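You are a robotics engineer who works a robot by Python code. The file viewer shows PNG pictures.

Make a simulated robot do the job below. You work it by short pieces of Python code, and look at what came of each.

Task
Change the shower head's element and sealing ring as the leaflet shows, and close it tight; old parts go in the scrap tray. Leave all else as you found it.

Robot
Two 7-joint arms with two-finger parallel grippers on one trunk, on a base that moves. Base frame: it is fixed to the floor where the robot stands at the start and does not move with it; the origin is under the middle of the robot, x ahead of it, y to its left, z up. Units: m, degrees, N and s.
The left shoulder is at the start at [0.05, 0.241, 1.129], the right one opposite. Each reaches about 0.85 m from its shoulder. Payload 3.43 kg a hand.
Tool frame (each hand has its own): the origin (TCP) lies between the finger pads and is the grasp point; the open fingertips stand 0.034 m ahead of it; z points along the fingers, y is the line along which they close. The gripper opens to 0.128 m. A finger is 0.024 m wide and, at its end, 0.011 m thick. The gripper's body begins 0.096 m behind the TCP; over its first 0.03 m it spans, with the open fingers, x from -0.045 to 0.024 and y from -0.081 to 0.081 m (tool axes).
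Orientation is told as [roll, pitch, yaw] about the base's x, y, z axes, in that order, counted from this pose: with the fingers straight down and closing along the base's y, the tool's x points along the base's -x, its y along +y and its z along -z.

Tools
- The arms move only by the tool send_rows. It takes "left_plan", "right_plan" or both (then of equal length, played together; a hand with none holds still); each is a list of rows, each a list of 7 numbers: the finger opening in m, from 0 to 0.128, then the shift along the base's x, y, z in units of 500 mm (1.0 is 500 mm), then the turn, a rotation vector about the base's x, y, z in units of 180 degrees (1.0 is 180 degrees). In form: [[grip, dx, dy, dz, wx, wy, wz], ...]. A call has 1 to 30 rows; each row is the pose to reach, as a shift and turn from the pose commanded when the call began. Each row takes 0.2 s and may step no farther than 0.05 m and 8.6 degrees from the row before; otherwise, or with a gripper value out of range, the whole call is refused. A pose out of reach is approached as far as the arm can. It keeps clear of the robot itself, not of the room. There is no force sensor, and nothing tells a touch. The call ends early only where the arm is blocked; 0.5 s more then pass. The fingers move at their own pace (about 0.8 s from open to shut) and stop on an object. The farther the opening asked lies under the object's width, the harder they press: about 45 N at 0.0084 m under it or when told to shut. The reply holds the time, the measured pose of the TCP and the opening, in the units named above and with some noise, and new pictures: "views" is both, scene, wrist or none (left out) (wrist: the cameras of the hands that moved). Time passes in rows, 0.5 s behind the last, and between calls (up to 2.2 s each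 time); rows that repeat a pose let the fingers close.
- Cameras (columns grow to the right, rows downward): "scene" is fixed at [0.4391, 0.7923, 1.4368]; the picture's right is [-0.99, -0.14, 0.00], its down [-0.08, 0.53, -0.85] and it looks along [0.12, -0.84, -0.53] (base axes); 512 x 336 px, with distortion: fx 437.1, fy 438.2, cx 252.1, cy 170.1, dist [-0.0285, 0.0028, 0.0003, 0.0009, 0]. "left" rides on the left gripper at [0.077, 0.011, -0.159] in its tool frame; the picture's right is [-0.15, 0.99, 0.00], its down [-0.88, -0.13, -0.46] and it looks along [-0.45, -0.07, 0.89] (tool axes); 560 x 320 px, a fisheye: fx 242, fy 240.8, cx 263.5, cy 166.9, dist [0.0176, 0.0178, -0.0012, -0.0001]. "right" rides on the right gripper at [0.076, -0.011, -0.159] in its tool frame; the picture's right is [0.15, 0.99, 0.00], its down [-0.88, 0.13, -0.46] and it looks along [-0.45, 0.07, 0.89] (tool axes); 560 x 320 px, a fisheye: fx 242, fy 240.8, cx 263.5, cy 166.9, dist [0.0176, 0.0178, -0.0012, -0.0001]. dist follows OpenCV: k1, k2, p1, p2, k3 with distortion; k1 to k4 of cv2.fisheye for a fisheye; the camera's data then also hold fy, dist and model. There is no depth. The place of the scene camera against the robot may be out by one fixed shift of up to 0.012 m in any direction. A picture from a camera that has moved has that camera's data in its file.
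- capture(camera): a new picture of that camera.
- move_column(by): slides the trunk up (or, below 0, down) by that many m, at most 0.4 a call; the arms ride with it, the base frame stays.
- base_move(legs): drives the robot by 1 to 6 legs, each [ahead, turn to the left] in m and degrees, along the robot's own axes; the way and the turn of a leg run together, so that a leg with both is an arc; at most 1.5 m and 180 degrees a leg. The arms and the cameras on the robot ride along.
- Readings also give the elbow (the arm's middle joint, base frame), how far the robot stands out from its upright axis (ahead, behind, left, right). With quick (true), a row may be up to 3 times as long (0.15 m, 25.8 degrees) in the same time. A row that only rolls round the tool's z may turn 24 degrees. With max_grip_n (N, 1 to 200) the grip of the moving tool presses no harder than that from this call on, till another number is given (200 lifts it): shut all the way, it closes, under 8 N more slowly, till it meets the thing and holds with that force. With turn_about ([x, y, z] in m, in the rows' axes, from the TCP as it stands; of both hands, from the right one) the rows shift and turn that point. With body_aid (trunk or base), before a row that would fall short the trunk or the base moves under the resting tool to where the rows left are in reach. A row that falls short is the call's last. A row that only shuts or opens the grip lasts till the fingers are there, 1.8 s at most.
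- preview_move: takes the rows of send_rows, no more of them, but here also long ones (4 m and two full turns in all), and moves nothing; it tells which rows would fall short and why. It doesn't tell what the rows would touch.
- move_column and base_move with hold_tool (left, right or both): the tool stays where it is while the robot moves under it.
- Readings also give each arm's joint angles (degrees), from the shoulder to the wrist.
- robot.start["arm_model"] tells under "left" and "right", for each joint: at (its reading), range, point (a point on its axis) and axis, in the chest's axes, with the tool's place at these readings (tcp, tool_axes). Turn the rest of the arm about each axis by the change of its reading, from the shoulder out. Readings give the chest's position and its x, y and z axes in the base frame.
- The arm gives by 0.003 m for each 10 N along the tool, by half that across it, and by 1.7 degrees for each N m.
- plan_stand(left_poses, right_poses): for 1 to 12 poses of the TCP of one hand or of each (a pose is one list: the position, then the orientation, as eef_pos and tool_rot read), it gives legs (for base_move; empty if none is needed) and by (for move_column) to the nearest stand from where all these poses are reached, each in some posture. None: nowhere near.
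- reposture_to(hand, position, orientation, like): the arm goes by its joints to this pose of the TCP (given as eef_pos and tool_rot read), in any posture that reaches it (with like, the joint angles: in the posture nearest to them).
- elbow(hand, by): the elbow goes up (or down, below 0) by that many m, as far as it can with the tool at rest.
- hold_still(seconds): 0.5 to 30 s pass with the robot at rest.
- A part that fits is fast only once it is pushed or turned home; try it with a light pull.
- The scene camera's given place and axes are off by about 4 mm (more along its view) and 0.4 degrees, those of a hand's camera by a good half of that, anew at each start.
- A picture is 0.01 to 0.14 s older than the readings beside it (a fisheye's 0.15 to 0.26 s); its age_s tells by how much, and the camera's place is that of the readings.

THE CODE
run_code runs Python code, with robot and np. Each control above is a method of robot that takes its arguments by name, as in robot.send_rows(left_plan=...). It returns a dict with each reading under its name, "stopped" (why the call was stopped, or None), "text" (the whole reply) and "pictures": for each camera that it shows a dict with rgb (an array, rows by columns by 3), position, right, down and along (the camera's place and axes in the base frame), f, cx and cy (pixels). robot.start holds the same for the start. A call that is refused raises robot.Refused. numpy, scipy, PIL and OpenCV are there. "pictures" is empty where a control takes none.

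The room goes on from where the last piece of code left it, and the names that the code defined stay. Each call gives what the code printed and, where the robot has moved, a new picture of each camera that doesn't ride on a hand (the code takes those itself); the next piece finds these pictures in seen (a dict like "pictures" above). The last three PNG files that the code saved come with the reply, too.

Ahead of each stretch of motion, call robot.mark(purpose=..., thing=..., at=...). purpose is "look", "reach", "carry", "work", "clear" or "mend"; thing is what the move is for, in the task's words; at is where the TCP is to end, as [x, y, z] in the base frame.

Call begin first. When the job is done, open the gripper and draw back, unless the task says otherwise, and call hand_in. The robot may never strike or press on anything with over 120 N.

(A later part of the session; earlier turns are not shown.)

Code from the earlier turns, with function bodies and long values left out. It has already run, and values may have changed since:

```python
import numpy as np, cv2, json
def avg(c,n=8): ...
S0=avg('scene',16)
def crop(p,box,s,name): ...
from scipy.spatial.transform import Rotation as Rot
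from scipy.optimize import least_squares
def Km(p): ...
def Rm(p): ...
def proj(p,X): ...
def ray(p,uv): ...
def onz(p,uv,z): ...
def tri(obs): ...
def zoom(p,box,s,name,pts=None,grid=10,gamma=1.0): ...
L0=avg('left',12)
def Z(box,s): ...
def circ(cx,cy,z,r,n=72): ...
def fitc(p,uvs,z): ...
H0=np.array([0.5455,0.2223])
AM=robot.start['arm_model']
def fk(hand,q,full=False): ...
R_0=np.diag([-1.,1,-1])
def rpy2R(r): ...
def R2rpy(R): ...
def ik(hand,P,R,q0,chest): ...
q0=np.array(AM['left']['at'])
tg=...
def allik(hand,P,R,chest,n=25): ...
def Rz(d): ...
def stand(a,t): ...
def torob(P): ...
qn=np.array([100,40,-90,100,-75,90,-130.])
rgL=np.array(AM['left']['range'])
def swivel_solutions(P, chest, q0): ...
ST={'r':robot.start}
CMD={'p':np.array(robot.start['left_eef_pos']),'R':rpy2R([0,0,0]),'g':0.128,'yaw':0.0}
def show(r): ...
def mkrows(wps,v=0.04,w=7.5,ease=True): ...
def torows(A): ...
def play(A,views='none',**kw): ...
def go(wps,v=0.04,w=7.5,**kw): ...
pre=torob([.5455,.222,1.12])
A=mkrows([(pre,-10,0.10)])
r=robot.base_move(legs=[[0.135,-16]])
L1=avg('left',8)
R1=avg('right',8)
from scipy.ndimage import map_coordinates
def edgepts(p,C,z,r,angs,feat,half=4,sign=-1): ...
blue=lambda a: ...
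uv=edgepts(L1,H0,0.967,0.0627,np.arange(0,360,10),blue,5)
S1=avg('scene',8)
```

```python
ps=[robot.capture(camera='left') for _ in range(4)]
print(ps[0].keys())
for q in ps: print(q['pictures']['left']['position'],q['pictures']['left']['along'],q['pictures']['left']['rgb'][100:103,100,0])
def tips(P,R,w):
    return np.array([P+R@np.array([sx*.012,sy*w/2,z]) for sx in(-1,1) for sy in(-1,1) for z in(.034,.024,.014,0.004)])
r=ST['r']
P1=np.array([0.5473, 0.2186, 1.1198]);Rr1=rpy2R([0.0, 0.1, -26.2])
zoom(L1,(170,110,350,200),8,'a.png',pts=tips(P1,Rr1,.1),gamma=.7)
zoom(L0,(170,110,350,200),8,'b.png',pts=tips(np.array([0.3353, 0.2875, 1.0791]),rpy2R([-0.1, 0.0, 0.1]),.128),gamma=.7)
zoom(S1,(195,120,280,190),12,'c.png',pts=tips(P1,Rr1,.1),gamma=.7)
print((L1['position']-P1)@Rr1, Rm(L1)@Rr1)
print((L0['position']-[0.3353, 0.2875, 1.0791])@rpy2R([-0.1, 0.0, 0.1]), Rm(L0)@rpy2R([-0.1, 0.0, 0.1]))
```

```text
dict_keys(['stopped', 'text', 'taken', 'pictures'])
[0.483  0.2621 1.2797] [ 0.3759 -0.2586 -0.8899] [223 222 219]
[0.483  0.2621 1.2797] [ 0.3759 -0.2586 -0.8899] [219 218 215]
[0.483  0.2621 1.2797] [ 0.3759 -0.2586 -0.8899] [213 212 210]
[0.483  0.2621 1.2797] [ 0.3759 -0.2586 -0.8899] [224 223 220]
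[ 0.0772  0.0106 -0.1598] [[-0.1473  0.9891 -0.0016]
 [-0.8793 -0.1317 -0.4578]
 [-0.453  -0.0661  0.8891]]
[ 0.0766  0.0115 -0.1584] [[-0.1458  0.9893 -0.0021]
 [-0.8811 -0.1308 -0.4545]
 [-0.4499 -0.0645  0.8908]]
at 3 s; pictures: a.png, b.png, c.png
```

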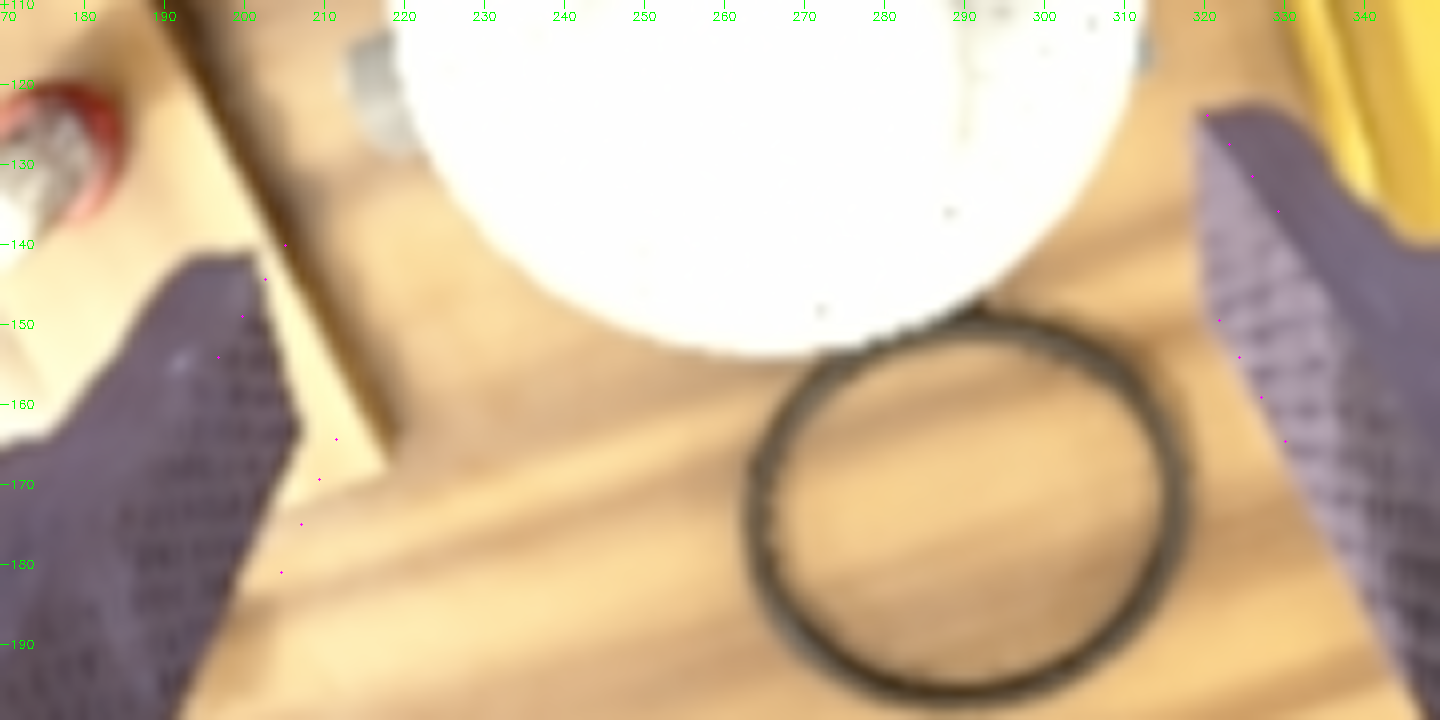

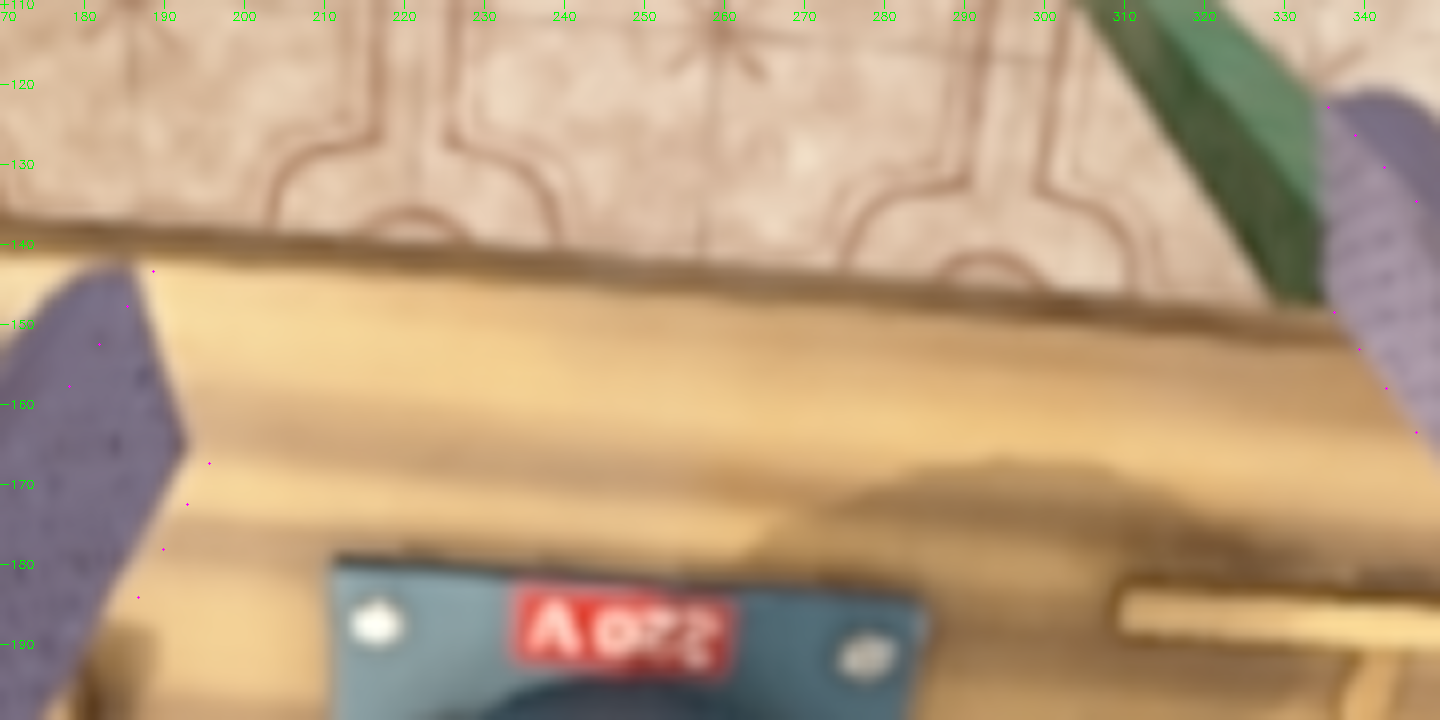

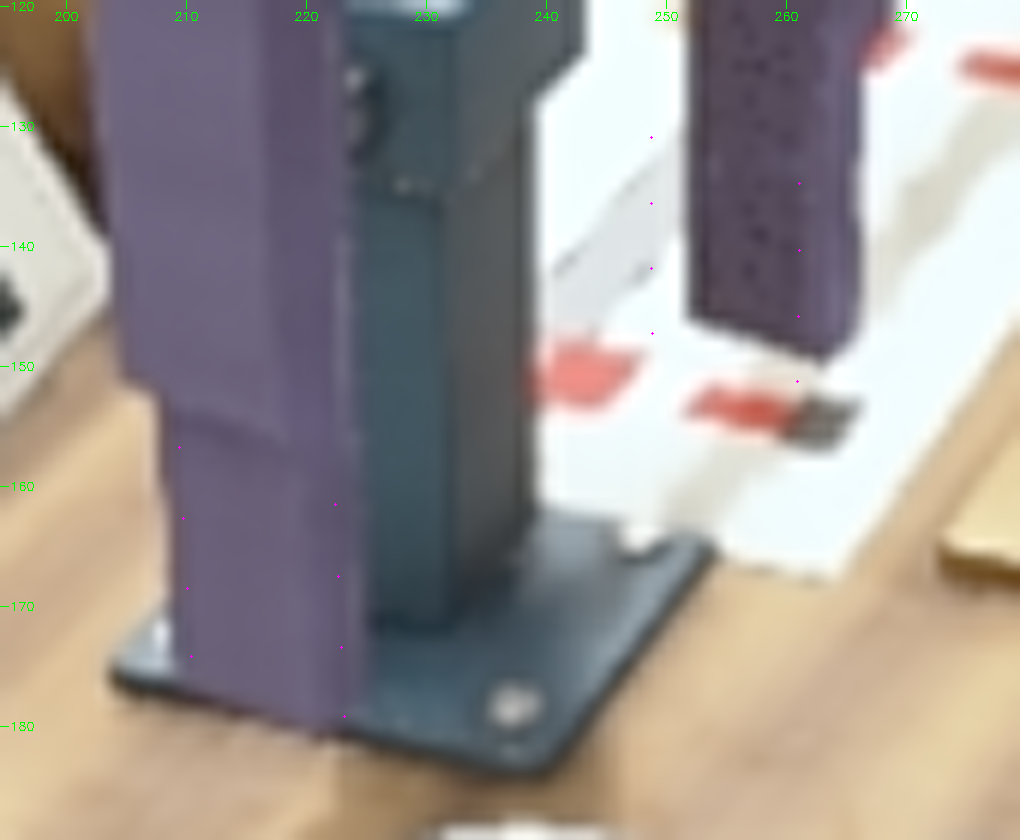

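```python
CMD['p']=np.array([0.5471,0.2186,1.1198]); CMD['yaw']=-26.3
H1=np.array([0.548,0.2225])
LOG=[]
def snap(cams=('left',),n=6):
    out={c:avg(c,n) for c in cams}; out['r']=ST['r']; out['cmd']=dict(CMD); LOG.append(out); return out
robot.mark(purpose='reach',thing='shower head cap',at=[*H1,1.009])
go([([*H1,1.075],-32,0.085),([*H1,1.009],-36,0.075)])
s=snap(('left','scene'))
zoom(s['left'],(140,40,400,240),6,'a.png',pts=np.r_[circ(*H1,.967,.0627),circ(*H1,1.021,.0275)],gamma=2)
zoom(s['scene'],(180,150,300,290),8,'b.png')
```

```text
t 4.8 stop None L [0.5464, 0.2207, 1.0073] [0.1, 0.1, -36.2] w 0.0797 q [-15.9, 107.3, 32.1, 124.6, -67.7, 93.0, -157.5] chest [0.1333, -0.0191, 1.1286]
at 5 s; pictures: scene, a.png, b.png
```

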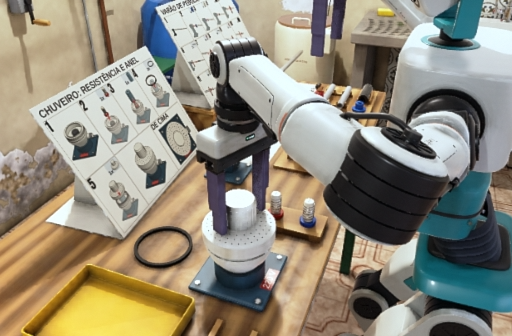

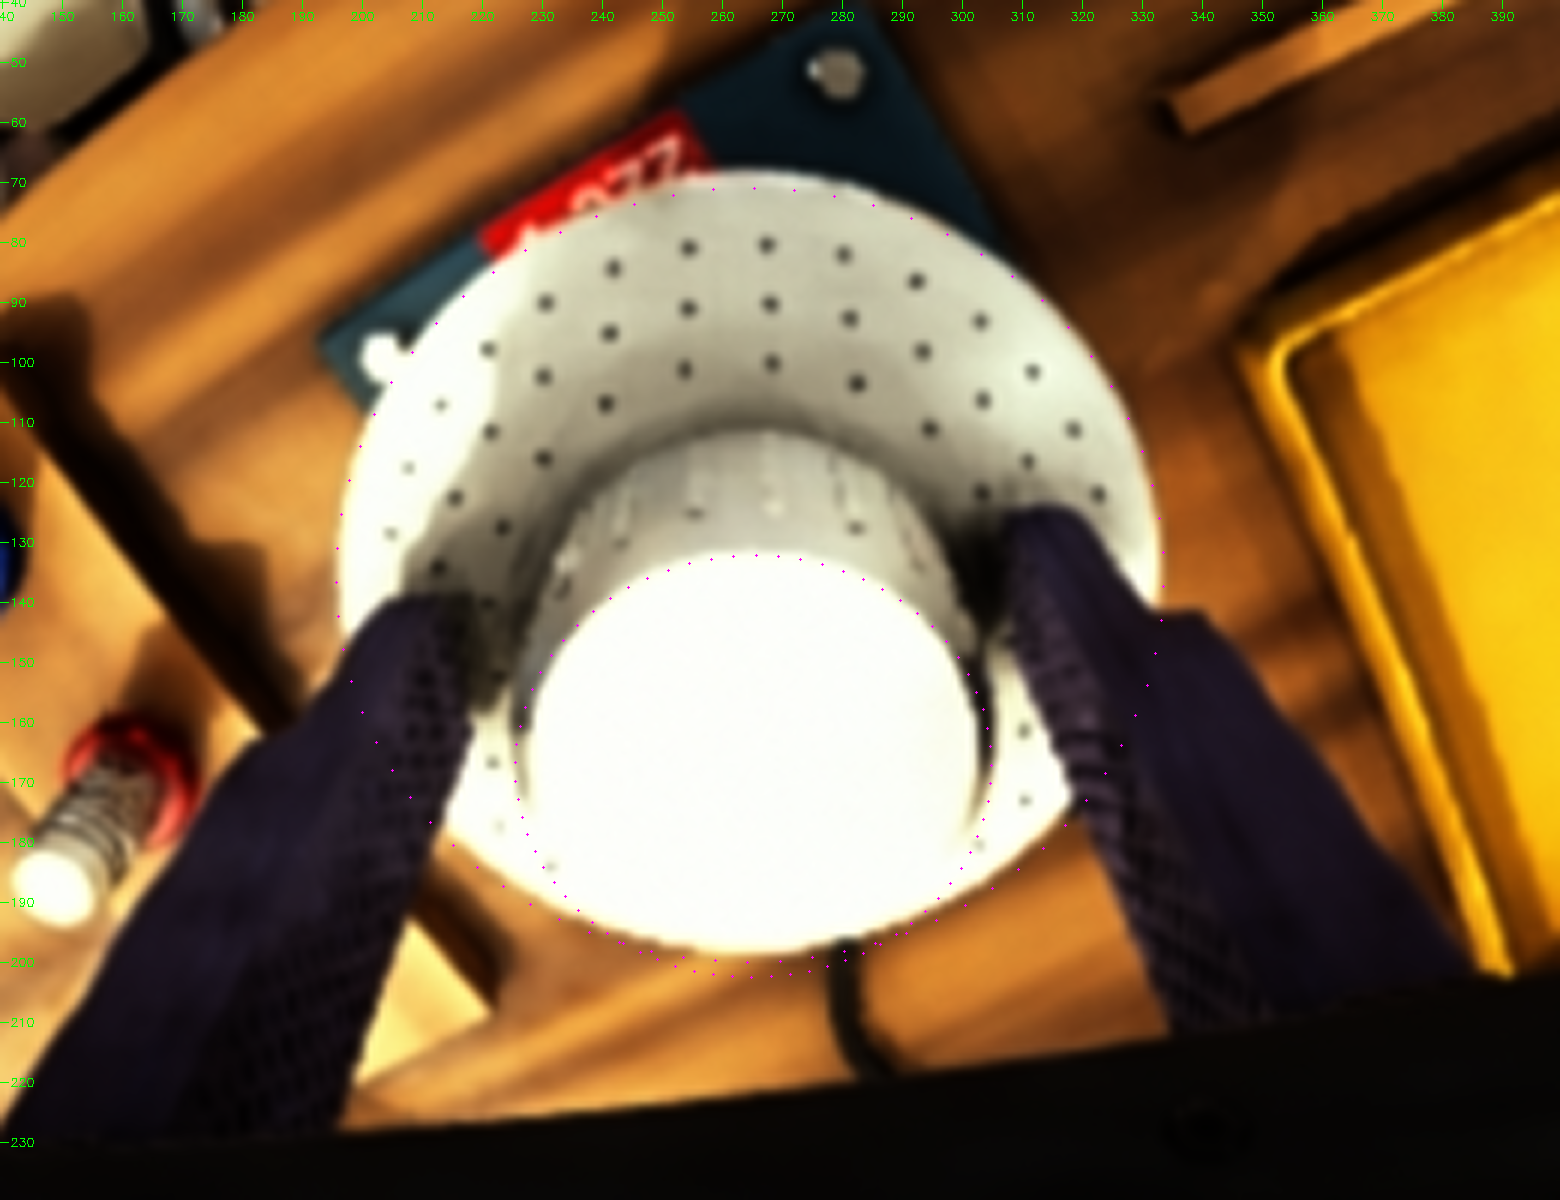

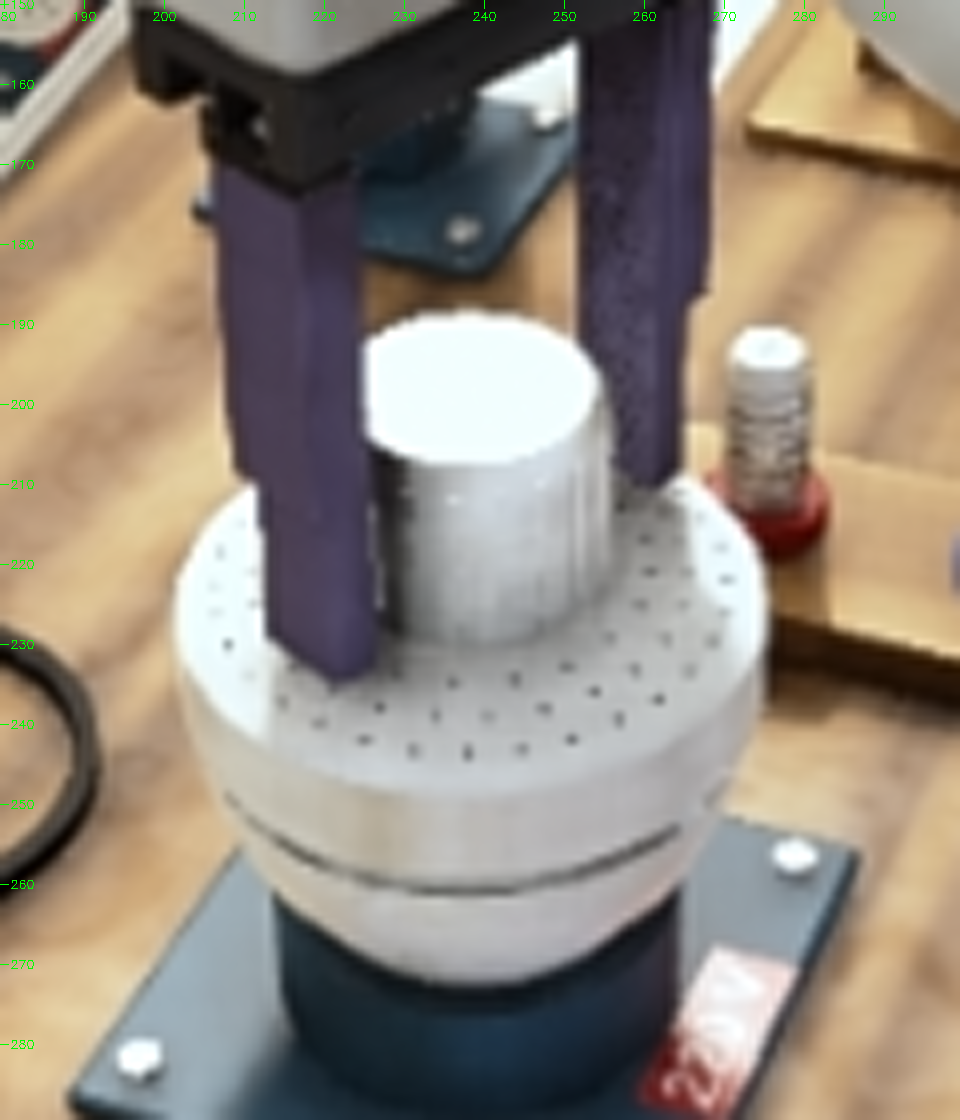

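```python
CT_R=np.array([[-0.1465,0.9892,0.0],[-0.8802,-0.1304,-0.4562],[-0.4513,-0.0668,0.8899]])
u,s_,vt=np.linalg.svd(CT_R); CT_R=u@vt
CT_p=np.array([0.0769,0.0111,-0.159])
def toolpose(p):
    R=Rm(p).T@CT_R; return p['position']-R@CT_p,R
def intool(p,dp=np.array([0,0.002,0]),dr=np.zeros(3)):
    """camera model in a tool-level frame: x fwd(-tool x), y tool y, z up(-tool z), origin TCP"""
    q=dict(p); Rc=Rot.from_rotvec(dr).as_matrix()@CT_R@R_0
    q['position']=R_0@(CT_p+dp); q['right'],q['down'],q['along']=Rc; return q
La=avg('left',8)
print(toolpose(s['left'])[0],R2rpy(toolpose(s['left'])[1]),toolpose(La)[0],R2rpy(toolpose(La)[1]))
q=intool(La)
for z in [-0.042,-0.040,-0.038]:
    uv=edgepts(q,[0,0],z,.0627,np.r_[100:261:10],blue,5); print(z,fitc(q,uv,z))
for z in [0.012,0.014,.016]:
    uv=edgepts(q,[0,0],z,.0265,np.r_[-40:41:10,120:241:10],blue,5); print(z,fitc(q,uv,z))
zoom(q,(180,50,350,220),7,'a.png',pts=np.r_[circ(0,0,-.04,.0627),circ(0,0,.014,.0275),tips(np.zeros(3),R_0,.075)],gamma=2)
```

```text
[0.5472 0.2221 1.0094] [  0.1501   0.1744 -36.2327] [0.5472 0.2221 1.0094] [  0.1501   0.1744 -36.2327]
-0.042 (array([-0.0034,  0.0027]), np.float64(0.061174125153146984), np.float64(0.0006650350063040886))
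-0.04 (array([-0.0045,  0.0024]), np.float64(0.06063501734789108), np.float64(0.0011324727280756256))
-0.038 (array([-0.0052,  0.0024]), np.float64(0.060076171879050004), np.float64(0.0012241048291260833))
0.012 (array([-0.0015,  0.0033]), np.float64(0.0263639997799976), np.float64(0.0004728166784842991))
0.014 (array([-0.0025,  0.0034]), np.float64(0.025945018367815376), np.float64(0.0004228991704003478))
0.016 (array([-0.0026,  0.0025]), np.float64(0.026021205489768617), np.float64(0.0014982116144469247))
at 5 s; pictures: a.png
```

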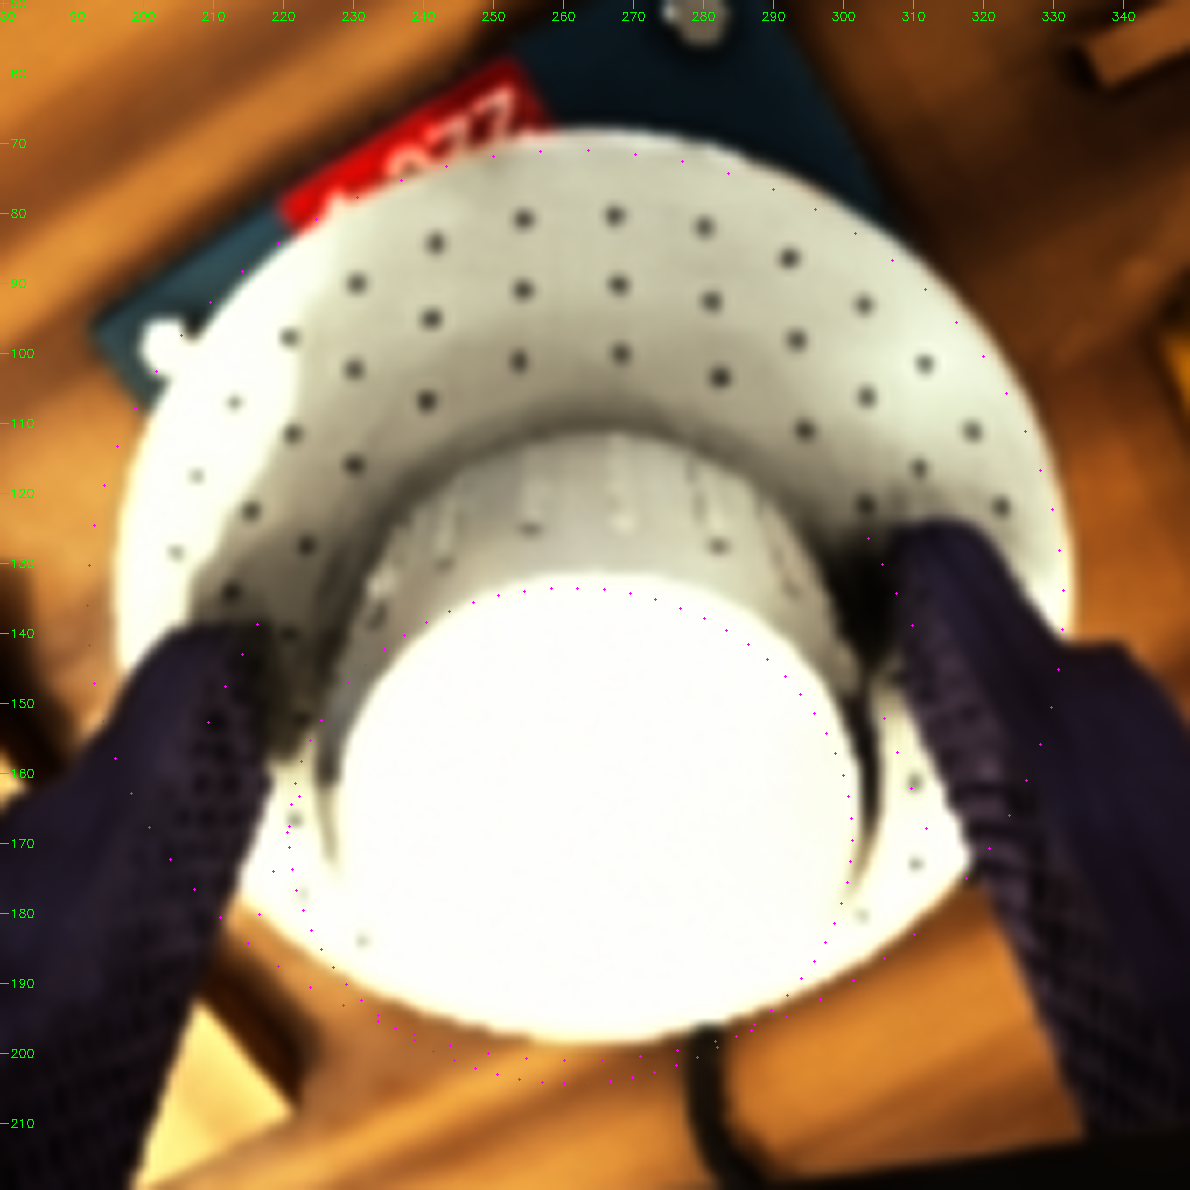

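```python
def blob(p,uv,rad=3,dark=True,ch=None):
    a=p['rgb'].astype(float); a=a.mean(2) if ch is None else ch(a)
    u=np.array(uv,float)
    for _ in range(4):
        x0,y0=np.round(u).astype(int); yy,xx=np.mgrid[y0-rad-1:y0+rad+2,x0-rad-1:x0+rad+2]
        w=a[yy,xx]; w=-w if dark else w; m=np.hypot(xx-u[0],yy-u[1])<=rad+.5
        lo=np.percentile(w[m],45); w=np.clip(w-lo,0,None)*m; u=np.array([(w*xx).sum(),(w*yy).sum()])/w.sum()
    return u
e=Z((180,50),7)
r1=[(176,552),(234,402),(289,337),(356,283),(436,243),(523,219),(615,215),(704,227),(789,258),(863,305),(925,363),(972,431),(1002,507),(912,782),(912,868)]
r2=[(232,592),(251,511),(293,433),(353,369),(432,318),(523,290),(618,285),(711,302),(796,340),(867,397),(918,468)]
r3=[(307,545),(354,465),(427,400),(519,361),(621,354),(720,377),(805,430),(866,505)]
HU=[np.array([blob(La,e(*x)) for x in r_]) for r_ in (r1,r2,r3)]
for z in [-0.044,-0.042,-0.040]:
    print(z,[fitc(q,h,z) for h in HU])
X=onz(q,HU[0],-0.042); cc=fitc(q,HU[0],-.042)[0]; print(np.degrees(np.arctan2(X[:,1]-cc[1],X[:,0]-cc[0])))
```

```text
-0.044 [(array([-0.0007,  0.003 ]), np.float64(0.05348162264140016), np.float64(0.0009045498518263518)), (array([-0.0002,  0.0021]), np.float64(0.04562148659710772), np.float64(0.00041124772384174257)), (array([0.0002, 0.0027]), np.float64(0.03747336966972014), np.float64(0.0002285009301375765))]
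-0.042 [(array([-0.0015,  0.0031]), np.float64(0.052954710103061235), np.float64(0.00089563803062609)), (array([-0.001 ,  0.0023]), np.float64(0.04517201382275198), np.float64(0.0004071960221290158)), (array([-0.0006,  0.0028]), np.float64(0.03710417390942735), np.float64(0.00022624968944656408))]
-0.04 [(array([-0.0022,  0.0032]), np.float64(0.05242779756472232), np.float64(0.0008867262094258305)), (array([-0.0018,  0.0024]), np.float64(0.04472254104839626), np.float64(0.00040314432041628994)), (array([-0.0013,  0.0029]), np.float64(0.036734978149134505), np.float64(0.00022399844875555642))]
[-108.891  -133.2293 -145.1811 -156.1684 -167.5768 -179.093   169.3274  157.8976  146.3523  134.8755  123.3812  111.9066   99.3425   59.9274
   44.1441]
at 5 s; pictures: none, as the robot has not moved
```

```python
HC=np.array([0.5487,0.2251])
robot.mark(purpose='work',thing='unscrew the shower head cap',at=[*HC,1.009])
A=[[*HC,1.009,-36,0.075],[*HC,1.009,-36,0.0]]
y=-36
for d_ in [2,4,7,10,14,16,16,14,7]:
    y+=d_; A.append([*HC,1.009,y,0.0])
print(robot.preview_move(left_plan=torows(np.array(A)))['text'])
play(A)
s=snap(('left','scene'))
print(toolpose(s['left'])[0],R2rpy(toolpose(s['left'])[1]))
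zoom(s['left'],(140,20,400,240),5,'a.png',gamma=2)
zoom(s['scene'],(180,150,300,290),8,'b.png')
```

```text
every row is in reach
t 7.8 stop None L [0.5476, 0.2223, 1.0108] [0.0, 0.0, 53.9] w 0.0563 q [-9.1, 110.8, 23.5, 124.0, -65.3, 89.3, -70.0] chest [0.1336, -0.0206, 1.1286]
[0.5462 0.2229 1.0114] [ 0.0432  0.0642 53.7312]
at 8 s; pictures: scene, a.png, b.png
```

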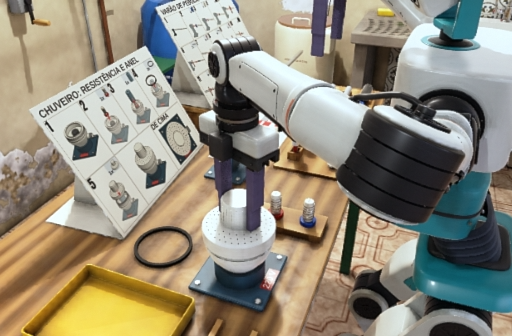

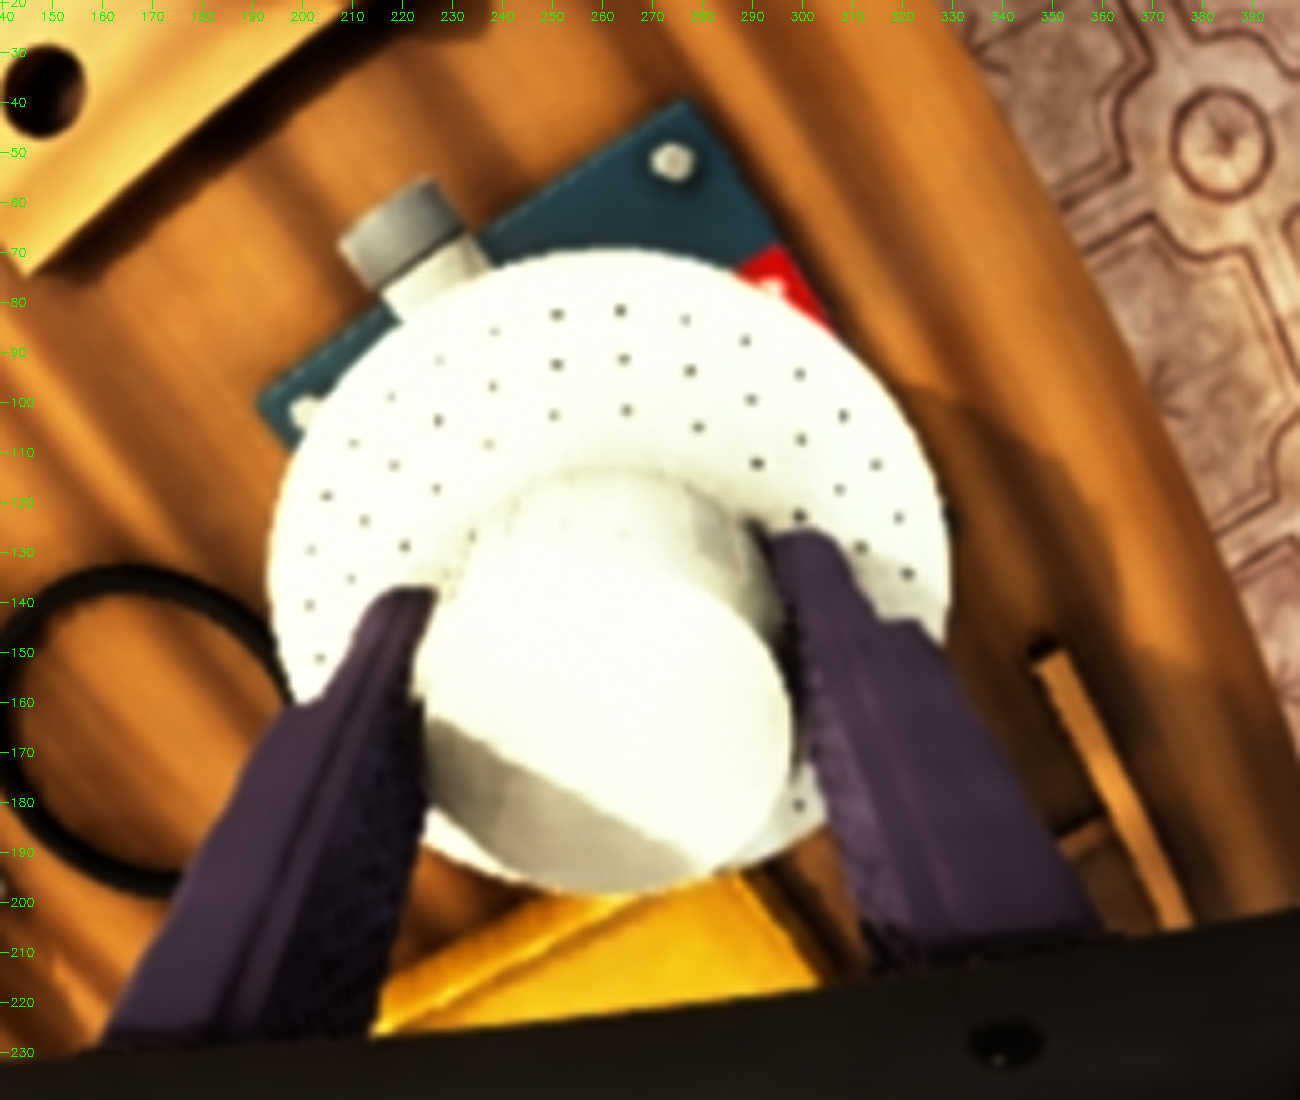

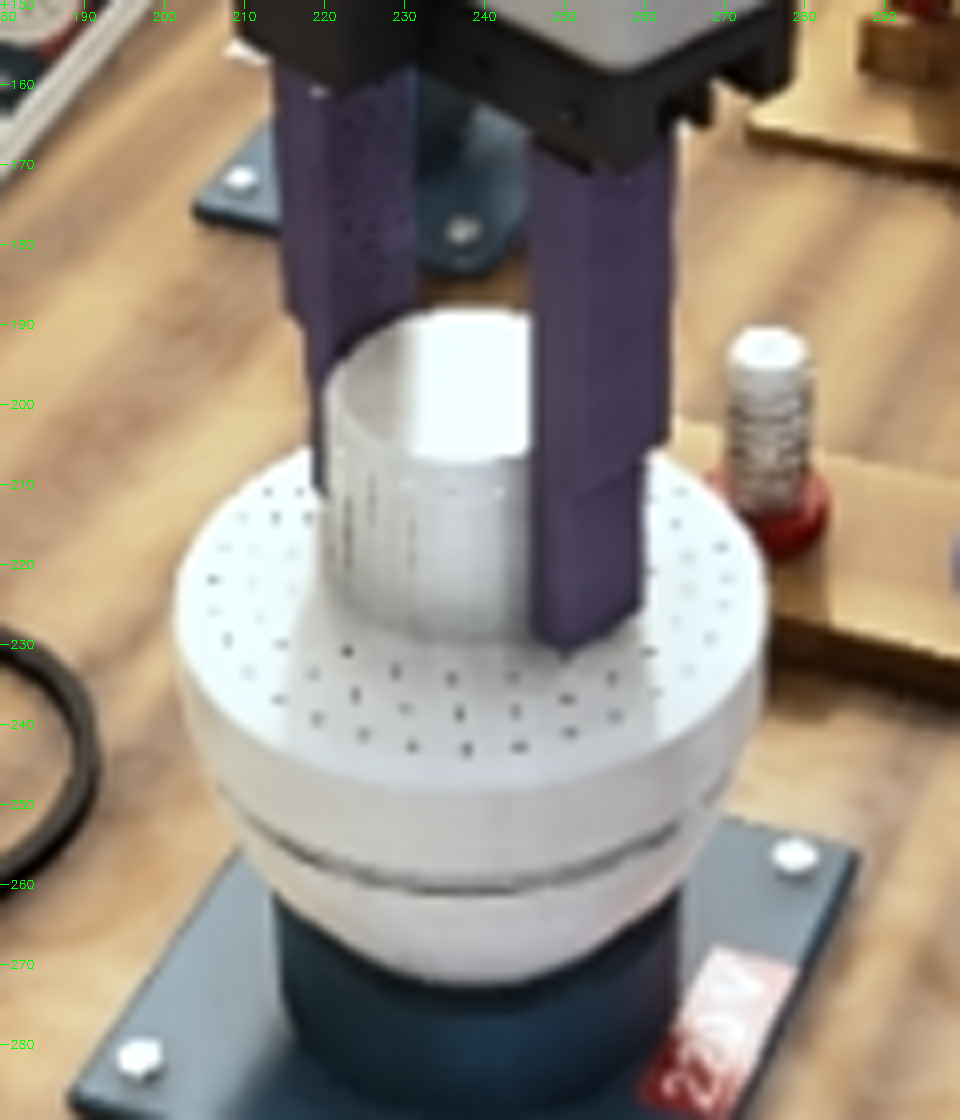

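```python
def spin(y1,z1=None,xy=None,w=20,g=None):
    y0=CMD['yaw']; n=int(np.ceil(abs(y1-y0)/w))+2; sp=np.ones(n)
    if n>=4: sp[0]=.35; sp[1]=.75; sp[-2]=.65; sp[-1]=.25
    u=np.cumsum(sp)/sp.sum(); p0=CMD['p']; p1=p0.copy()
    if z1 is not None: p1[2]=z1
    if xy is not None: p1[:2]=xy
    return np.array([[*(p0+(p1-p0)*t),y0+(y1-y0)*t,CMD['g'] if g is None else g] for t in u])
HC=np.array([0.548,0.2238])
A=spin(284,1.0145,HC)
try:
    play(A)
except robot.Refused as ex:
    print('refused',ex)
s=snap(('left','scene'))
print(toolpose(s['left'])[0],R2rpy(toolpose(s['left'])[1]))
zoom(s['left'],(140,20,400,240),5,'a.png',gamma=2)
zoom(s['scene'],(180,150,300,290),8,'b.png')
```

```text
t 10.9 stop None L [0.5486, 0.2236, 1.0133] [0.1, 0.0, -75.9] w 0.0563 q [0.9, 133.1, 2.2, 123.8, -51.0, 69.8, 147.6] chest [0.1345, -0.0196, 1.1276]
[0.5486 0.224  1.0146] [  0.1053  -0.0234 -75.9399]
at 11 s; pictures: scene, a.png, b.png
```

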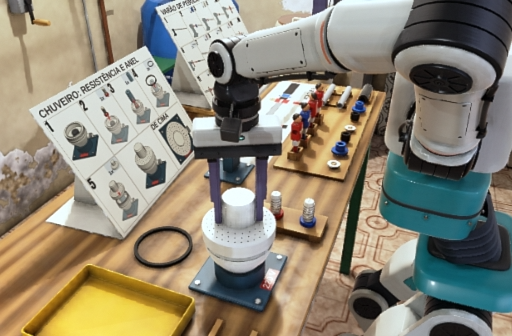

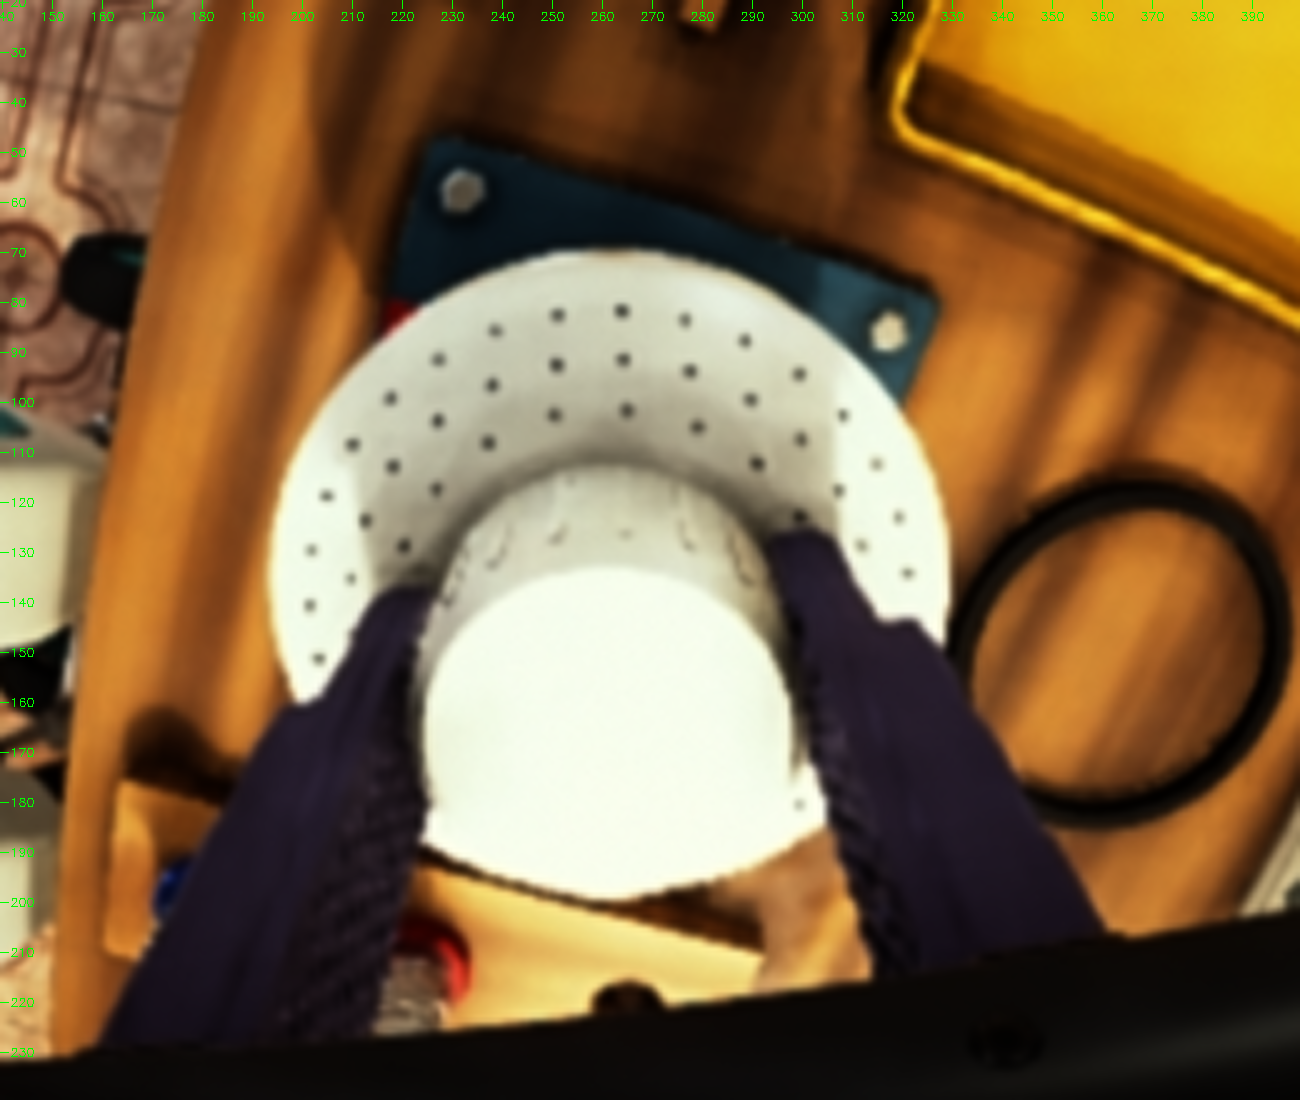

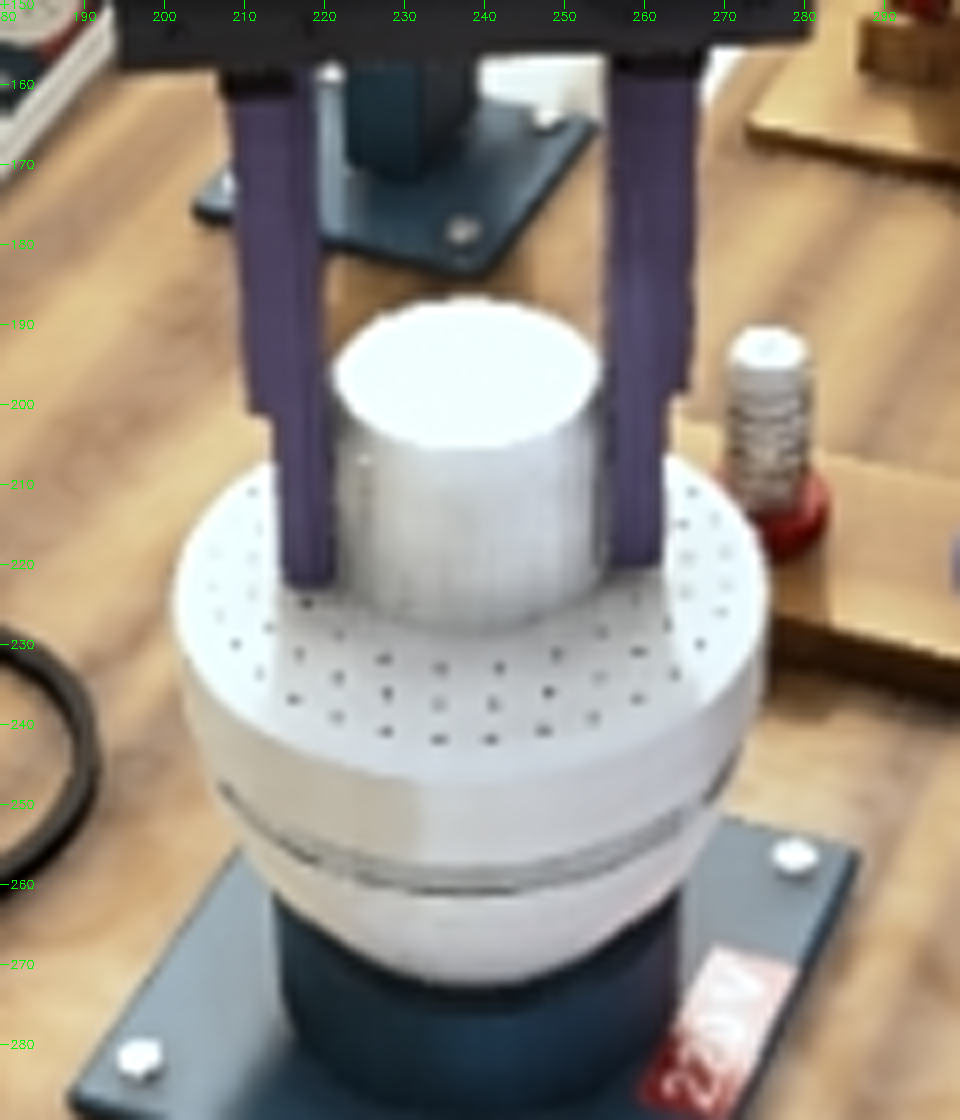

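```python
def capz(p,z0,C=None):
    # height of the cap from the knob's top outline in the scene picture
    uv=edgepts(p,H0,z0,.0275,np.r_[-125:-55:8],blue,5)
    f=least_squares(lambda z:np.linalg.norm(onz(p,uv,z[0])[:,:2]-H0,axis=1)-.0275,[z0]); return f.x[0]
print([round(capz(x['scene'],1.022),4) for x in LOG],capz(S0,1.021))
play(spin(298,1.019))
s=snap(('left','scene'))
print(toolpose(s['left'])[0],capz(s['scene'],1.026))
zoom(s['scene'],(180,150,300,290),8,'b.png')
```

```text
[np.float64(1.0202), np.float64(1.0197), np.float64(1.0234)] 1.0202093396798113
t 11.8 stop None L [0.5483, 0.2235, 1.0134] [0.0, 0.0, -61.9] w 0.0563 q [1.1, 136.8, 0.1, 124.0, -48.1, 67.1, 159.3] chest [0.1349, -0.0181, 1.1281]
[0.5479 0.224  1.0144] 1.0237027267206533
at 12 s; pictures: scene, b.png
```

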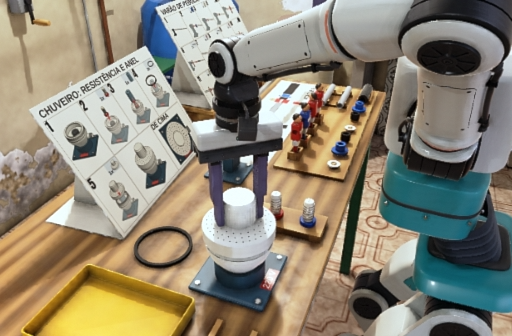

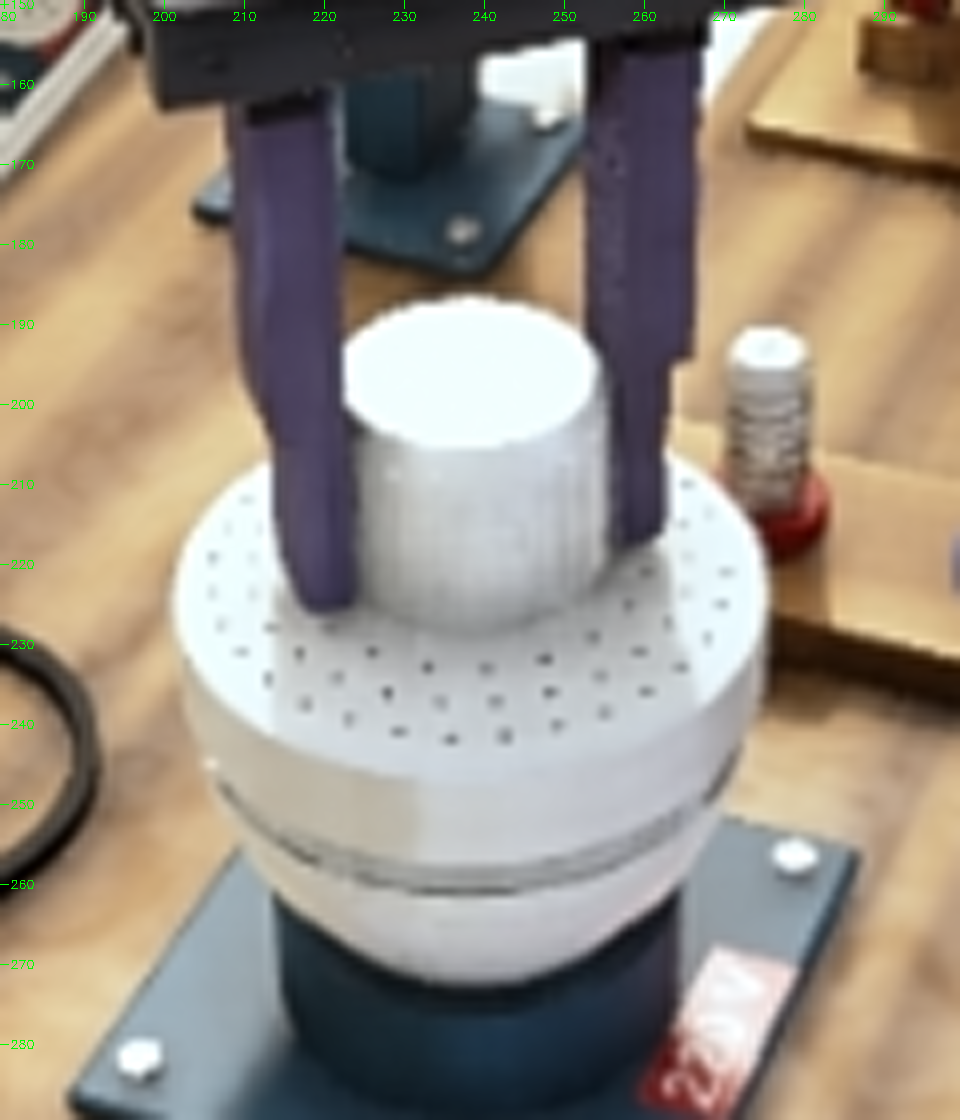

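```python
robot.mark(purpose='work',thing='unscrew the shower head cap',at=[*HC,1.0145])
play([[*HC,1.0145,298,0.0],[*HC,1.0145,298,0.078]])
play(spin(-36,1.0140,w=23))
s=snap(('left','scene'))
print(toolpose(s['left'])[0],capz(s['scene'],1.024))
zoom(s['left'],(140,20,400,240),5,'a.png',gamma=2)
```

```text
t 13.0 stop None L [0.5467, 0.2253, 1.0143] [0.1, 0.0, -61.9] w 0.0784 q [1.4, 136.7, 0.0, 124.2, -48.2, 67.0, 159.3] chest [0.1333, -0.0206, 1.1276]
t 16.8 stop None L [0.5464, 0.2236, 1.0141] [-0.3, 0.0, -36.2] w 0.0784 q [-18.5, 105.2, 36.9, 123.9, -67.9, 96.1, -157.6] chest [0.135, -0.019, 1.1258]
[0.5476 0.2256 1.0139] 1.0236838069930225
at 17 s; pictures: scene, a.png
```

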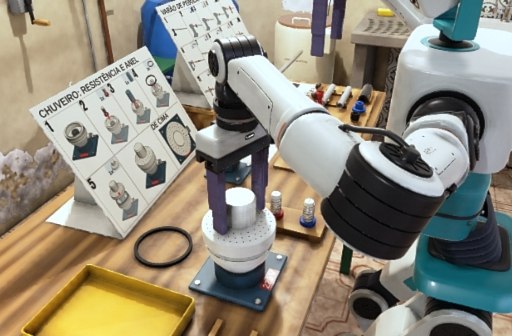

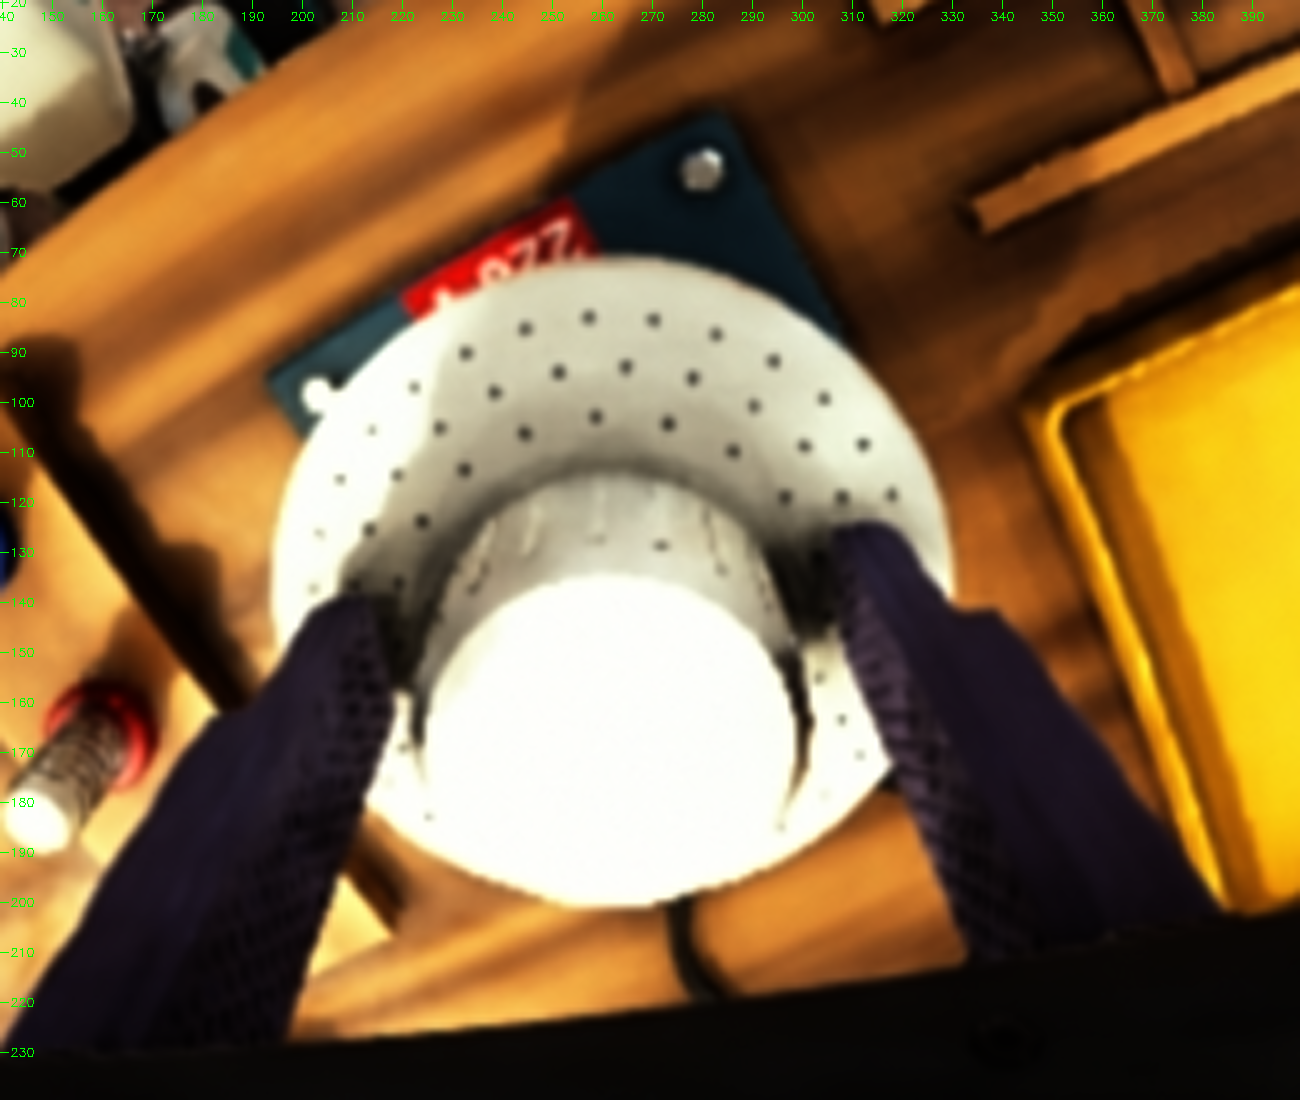

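```python
play(np.r_[[[*HC,1.014,-36,0.0]],spin(130,1.014+.0018+.003,g=0.0)])
s=snap(('left','scene'))
print(toolpose(s['left'])[0],capz(s['scene'],1.026))
zoom(s['scene'],(180,150,300,290),8,'b.png')
```

```text
t 20.0 stop None L [0.5502, 0.222, 1.0155] [0.0, 0.1, 130.4] w 0.0569 q [-8.6, 111.5, 23.6, 123.6, -64.5, 89.4, 6.4] chest [0.1345, -0.0199, 1.1277]
[0.5501 0.2222 1.0151] 1.0257383021759723
at 20 s; pictures: scene, b.png
```

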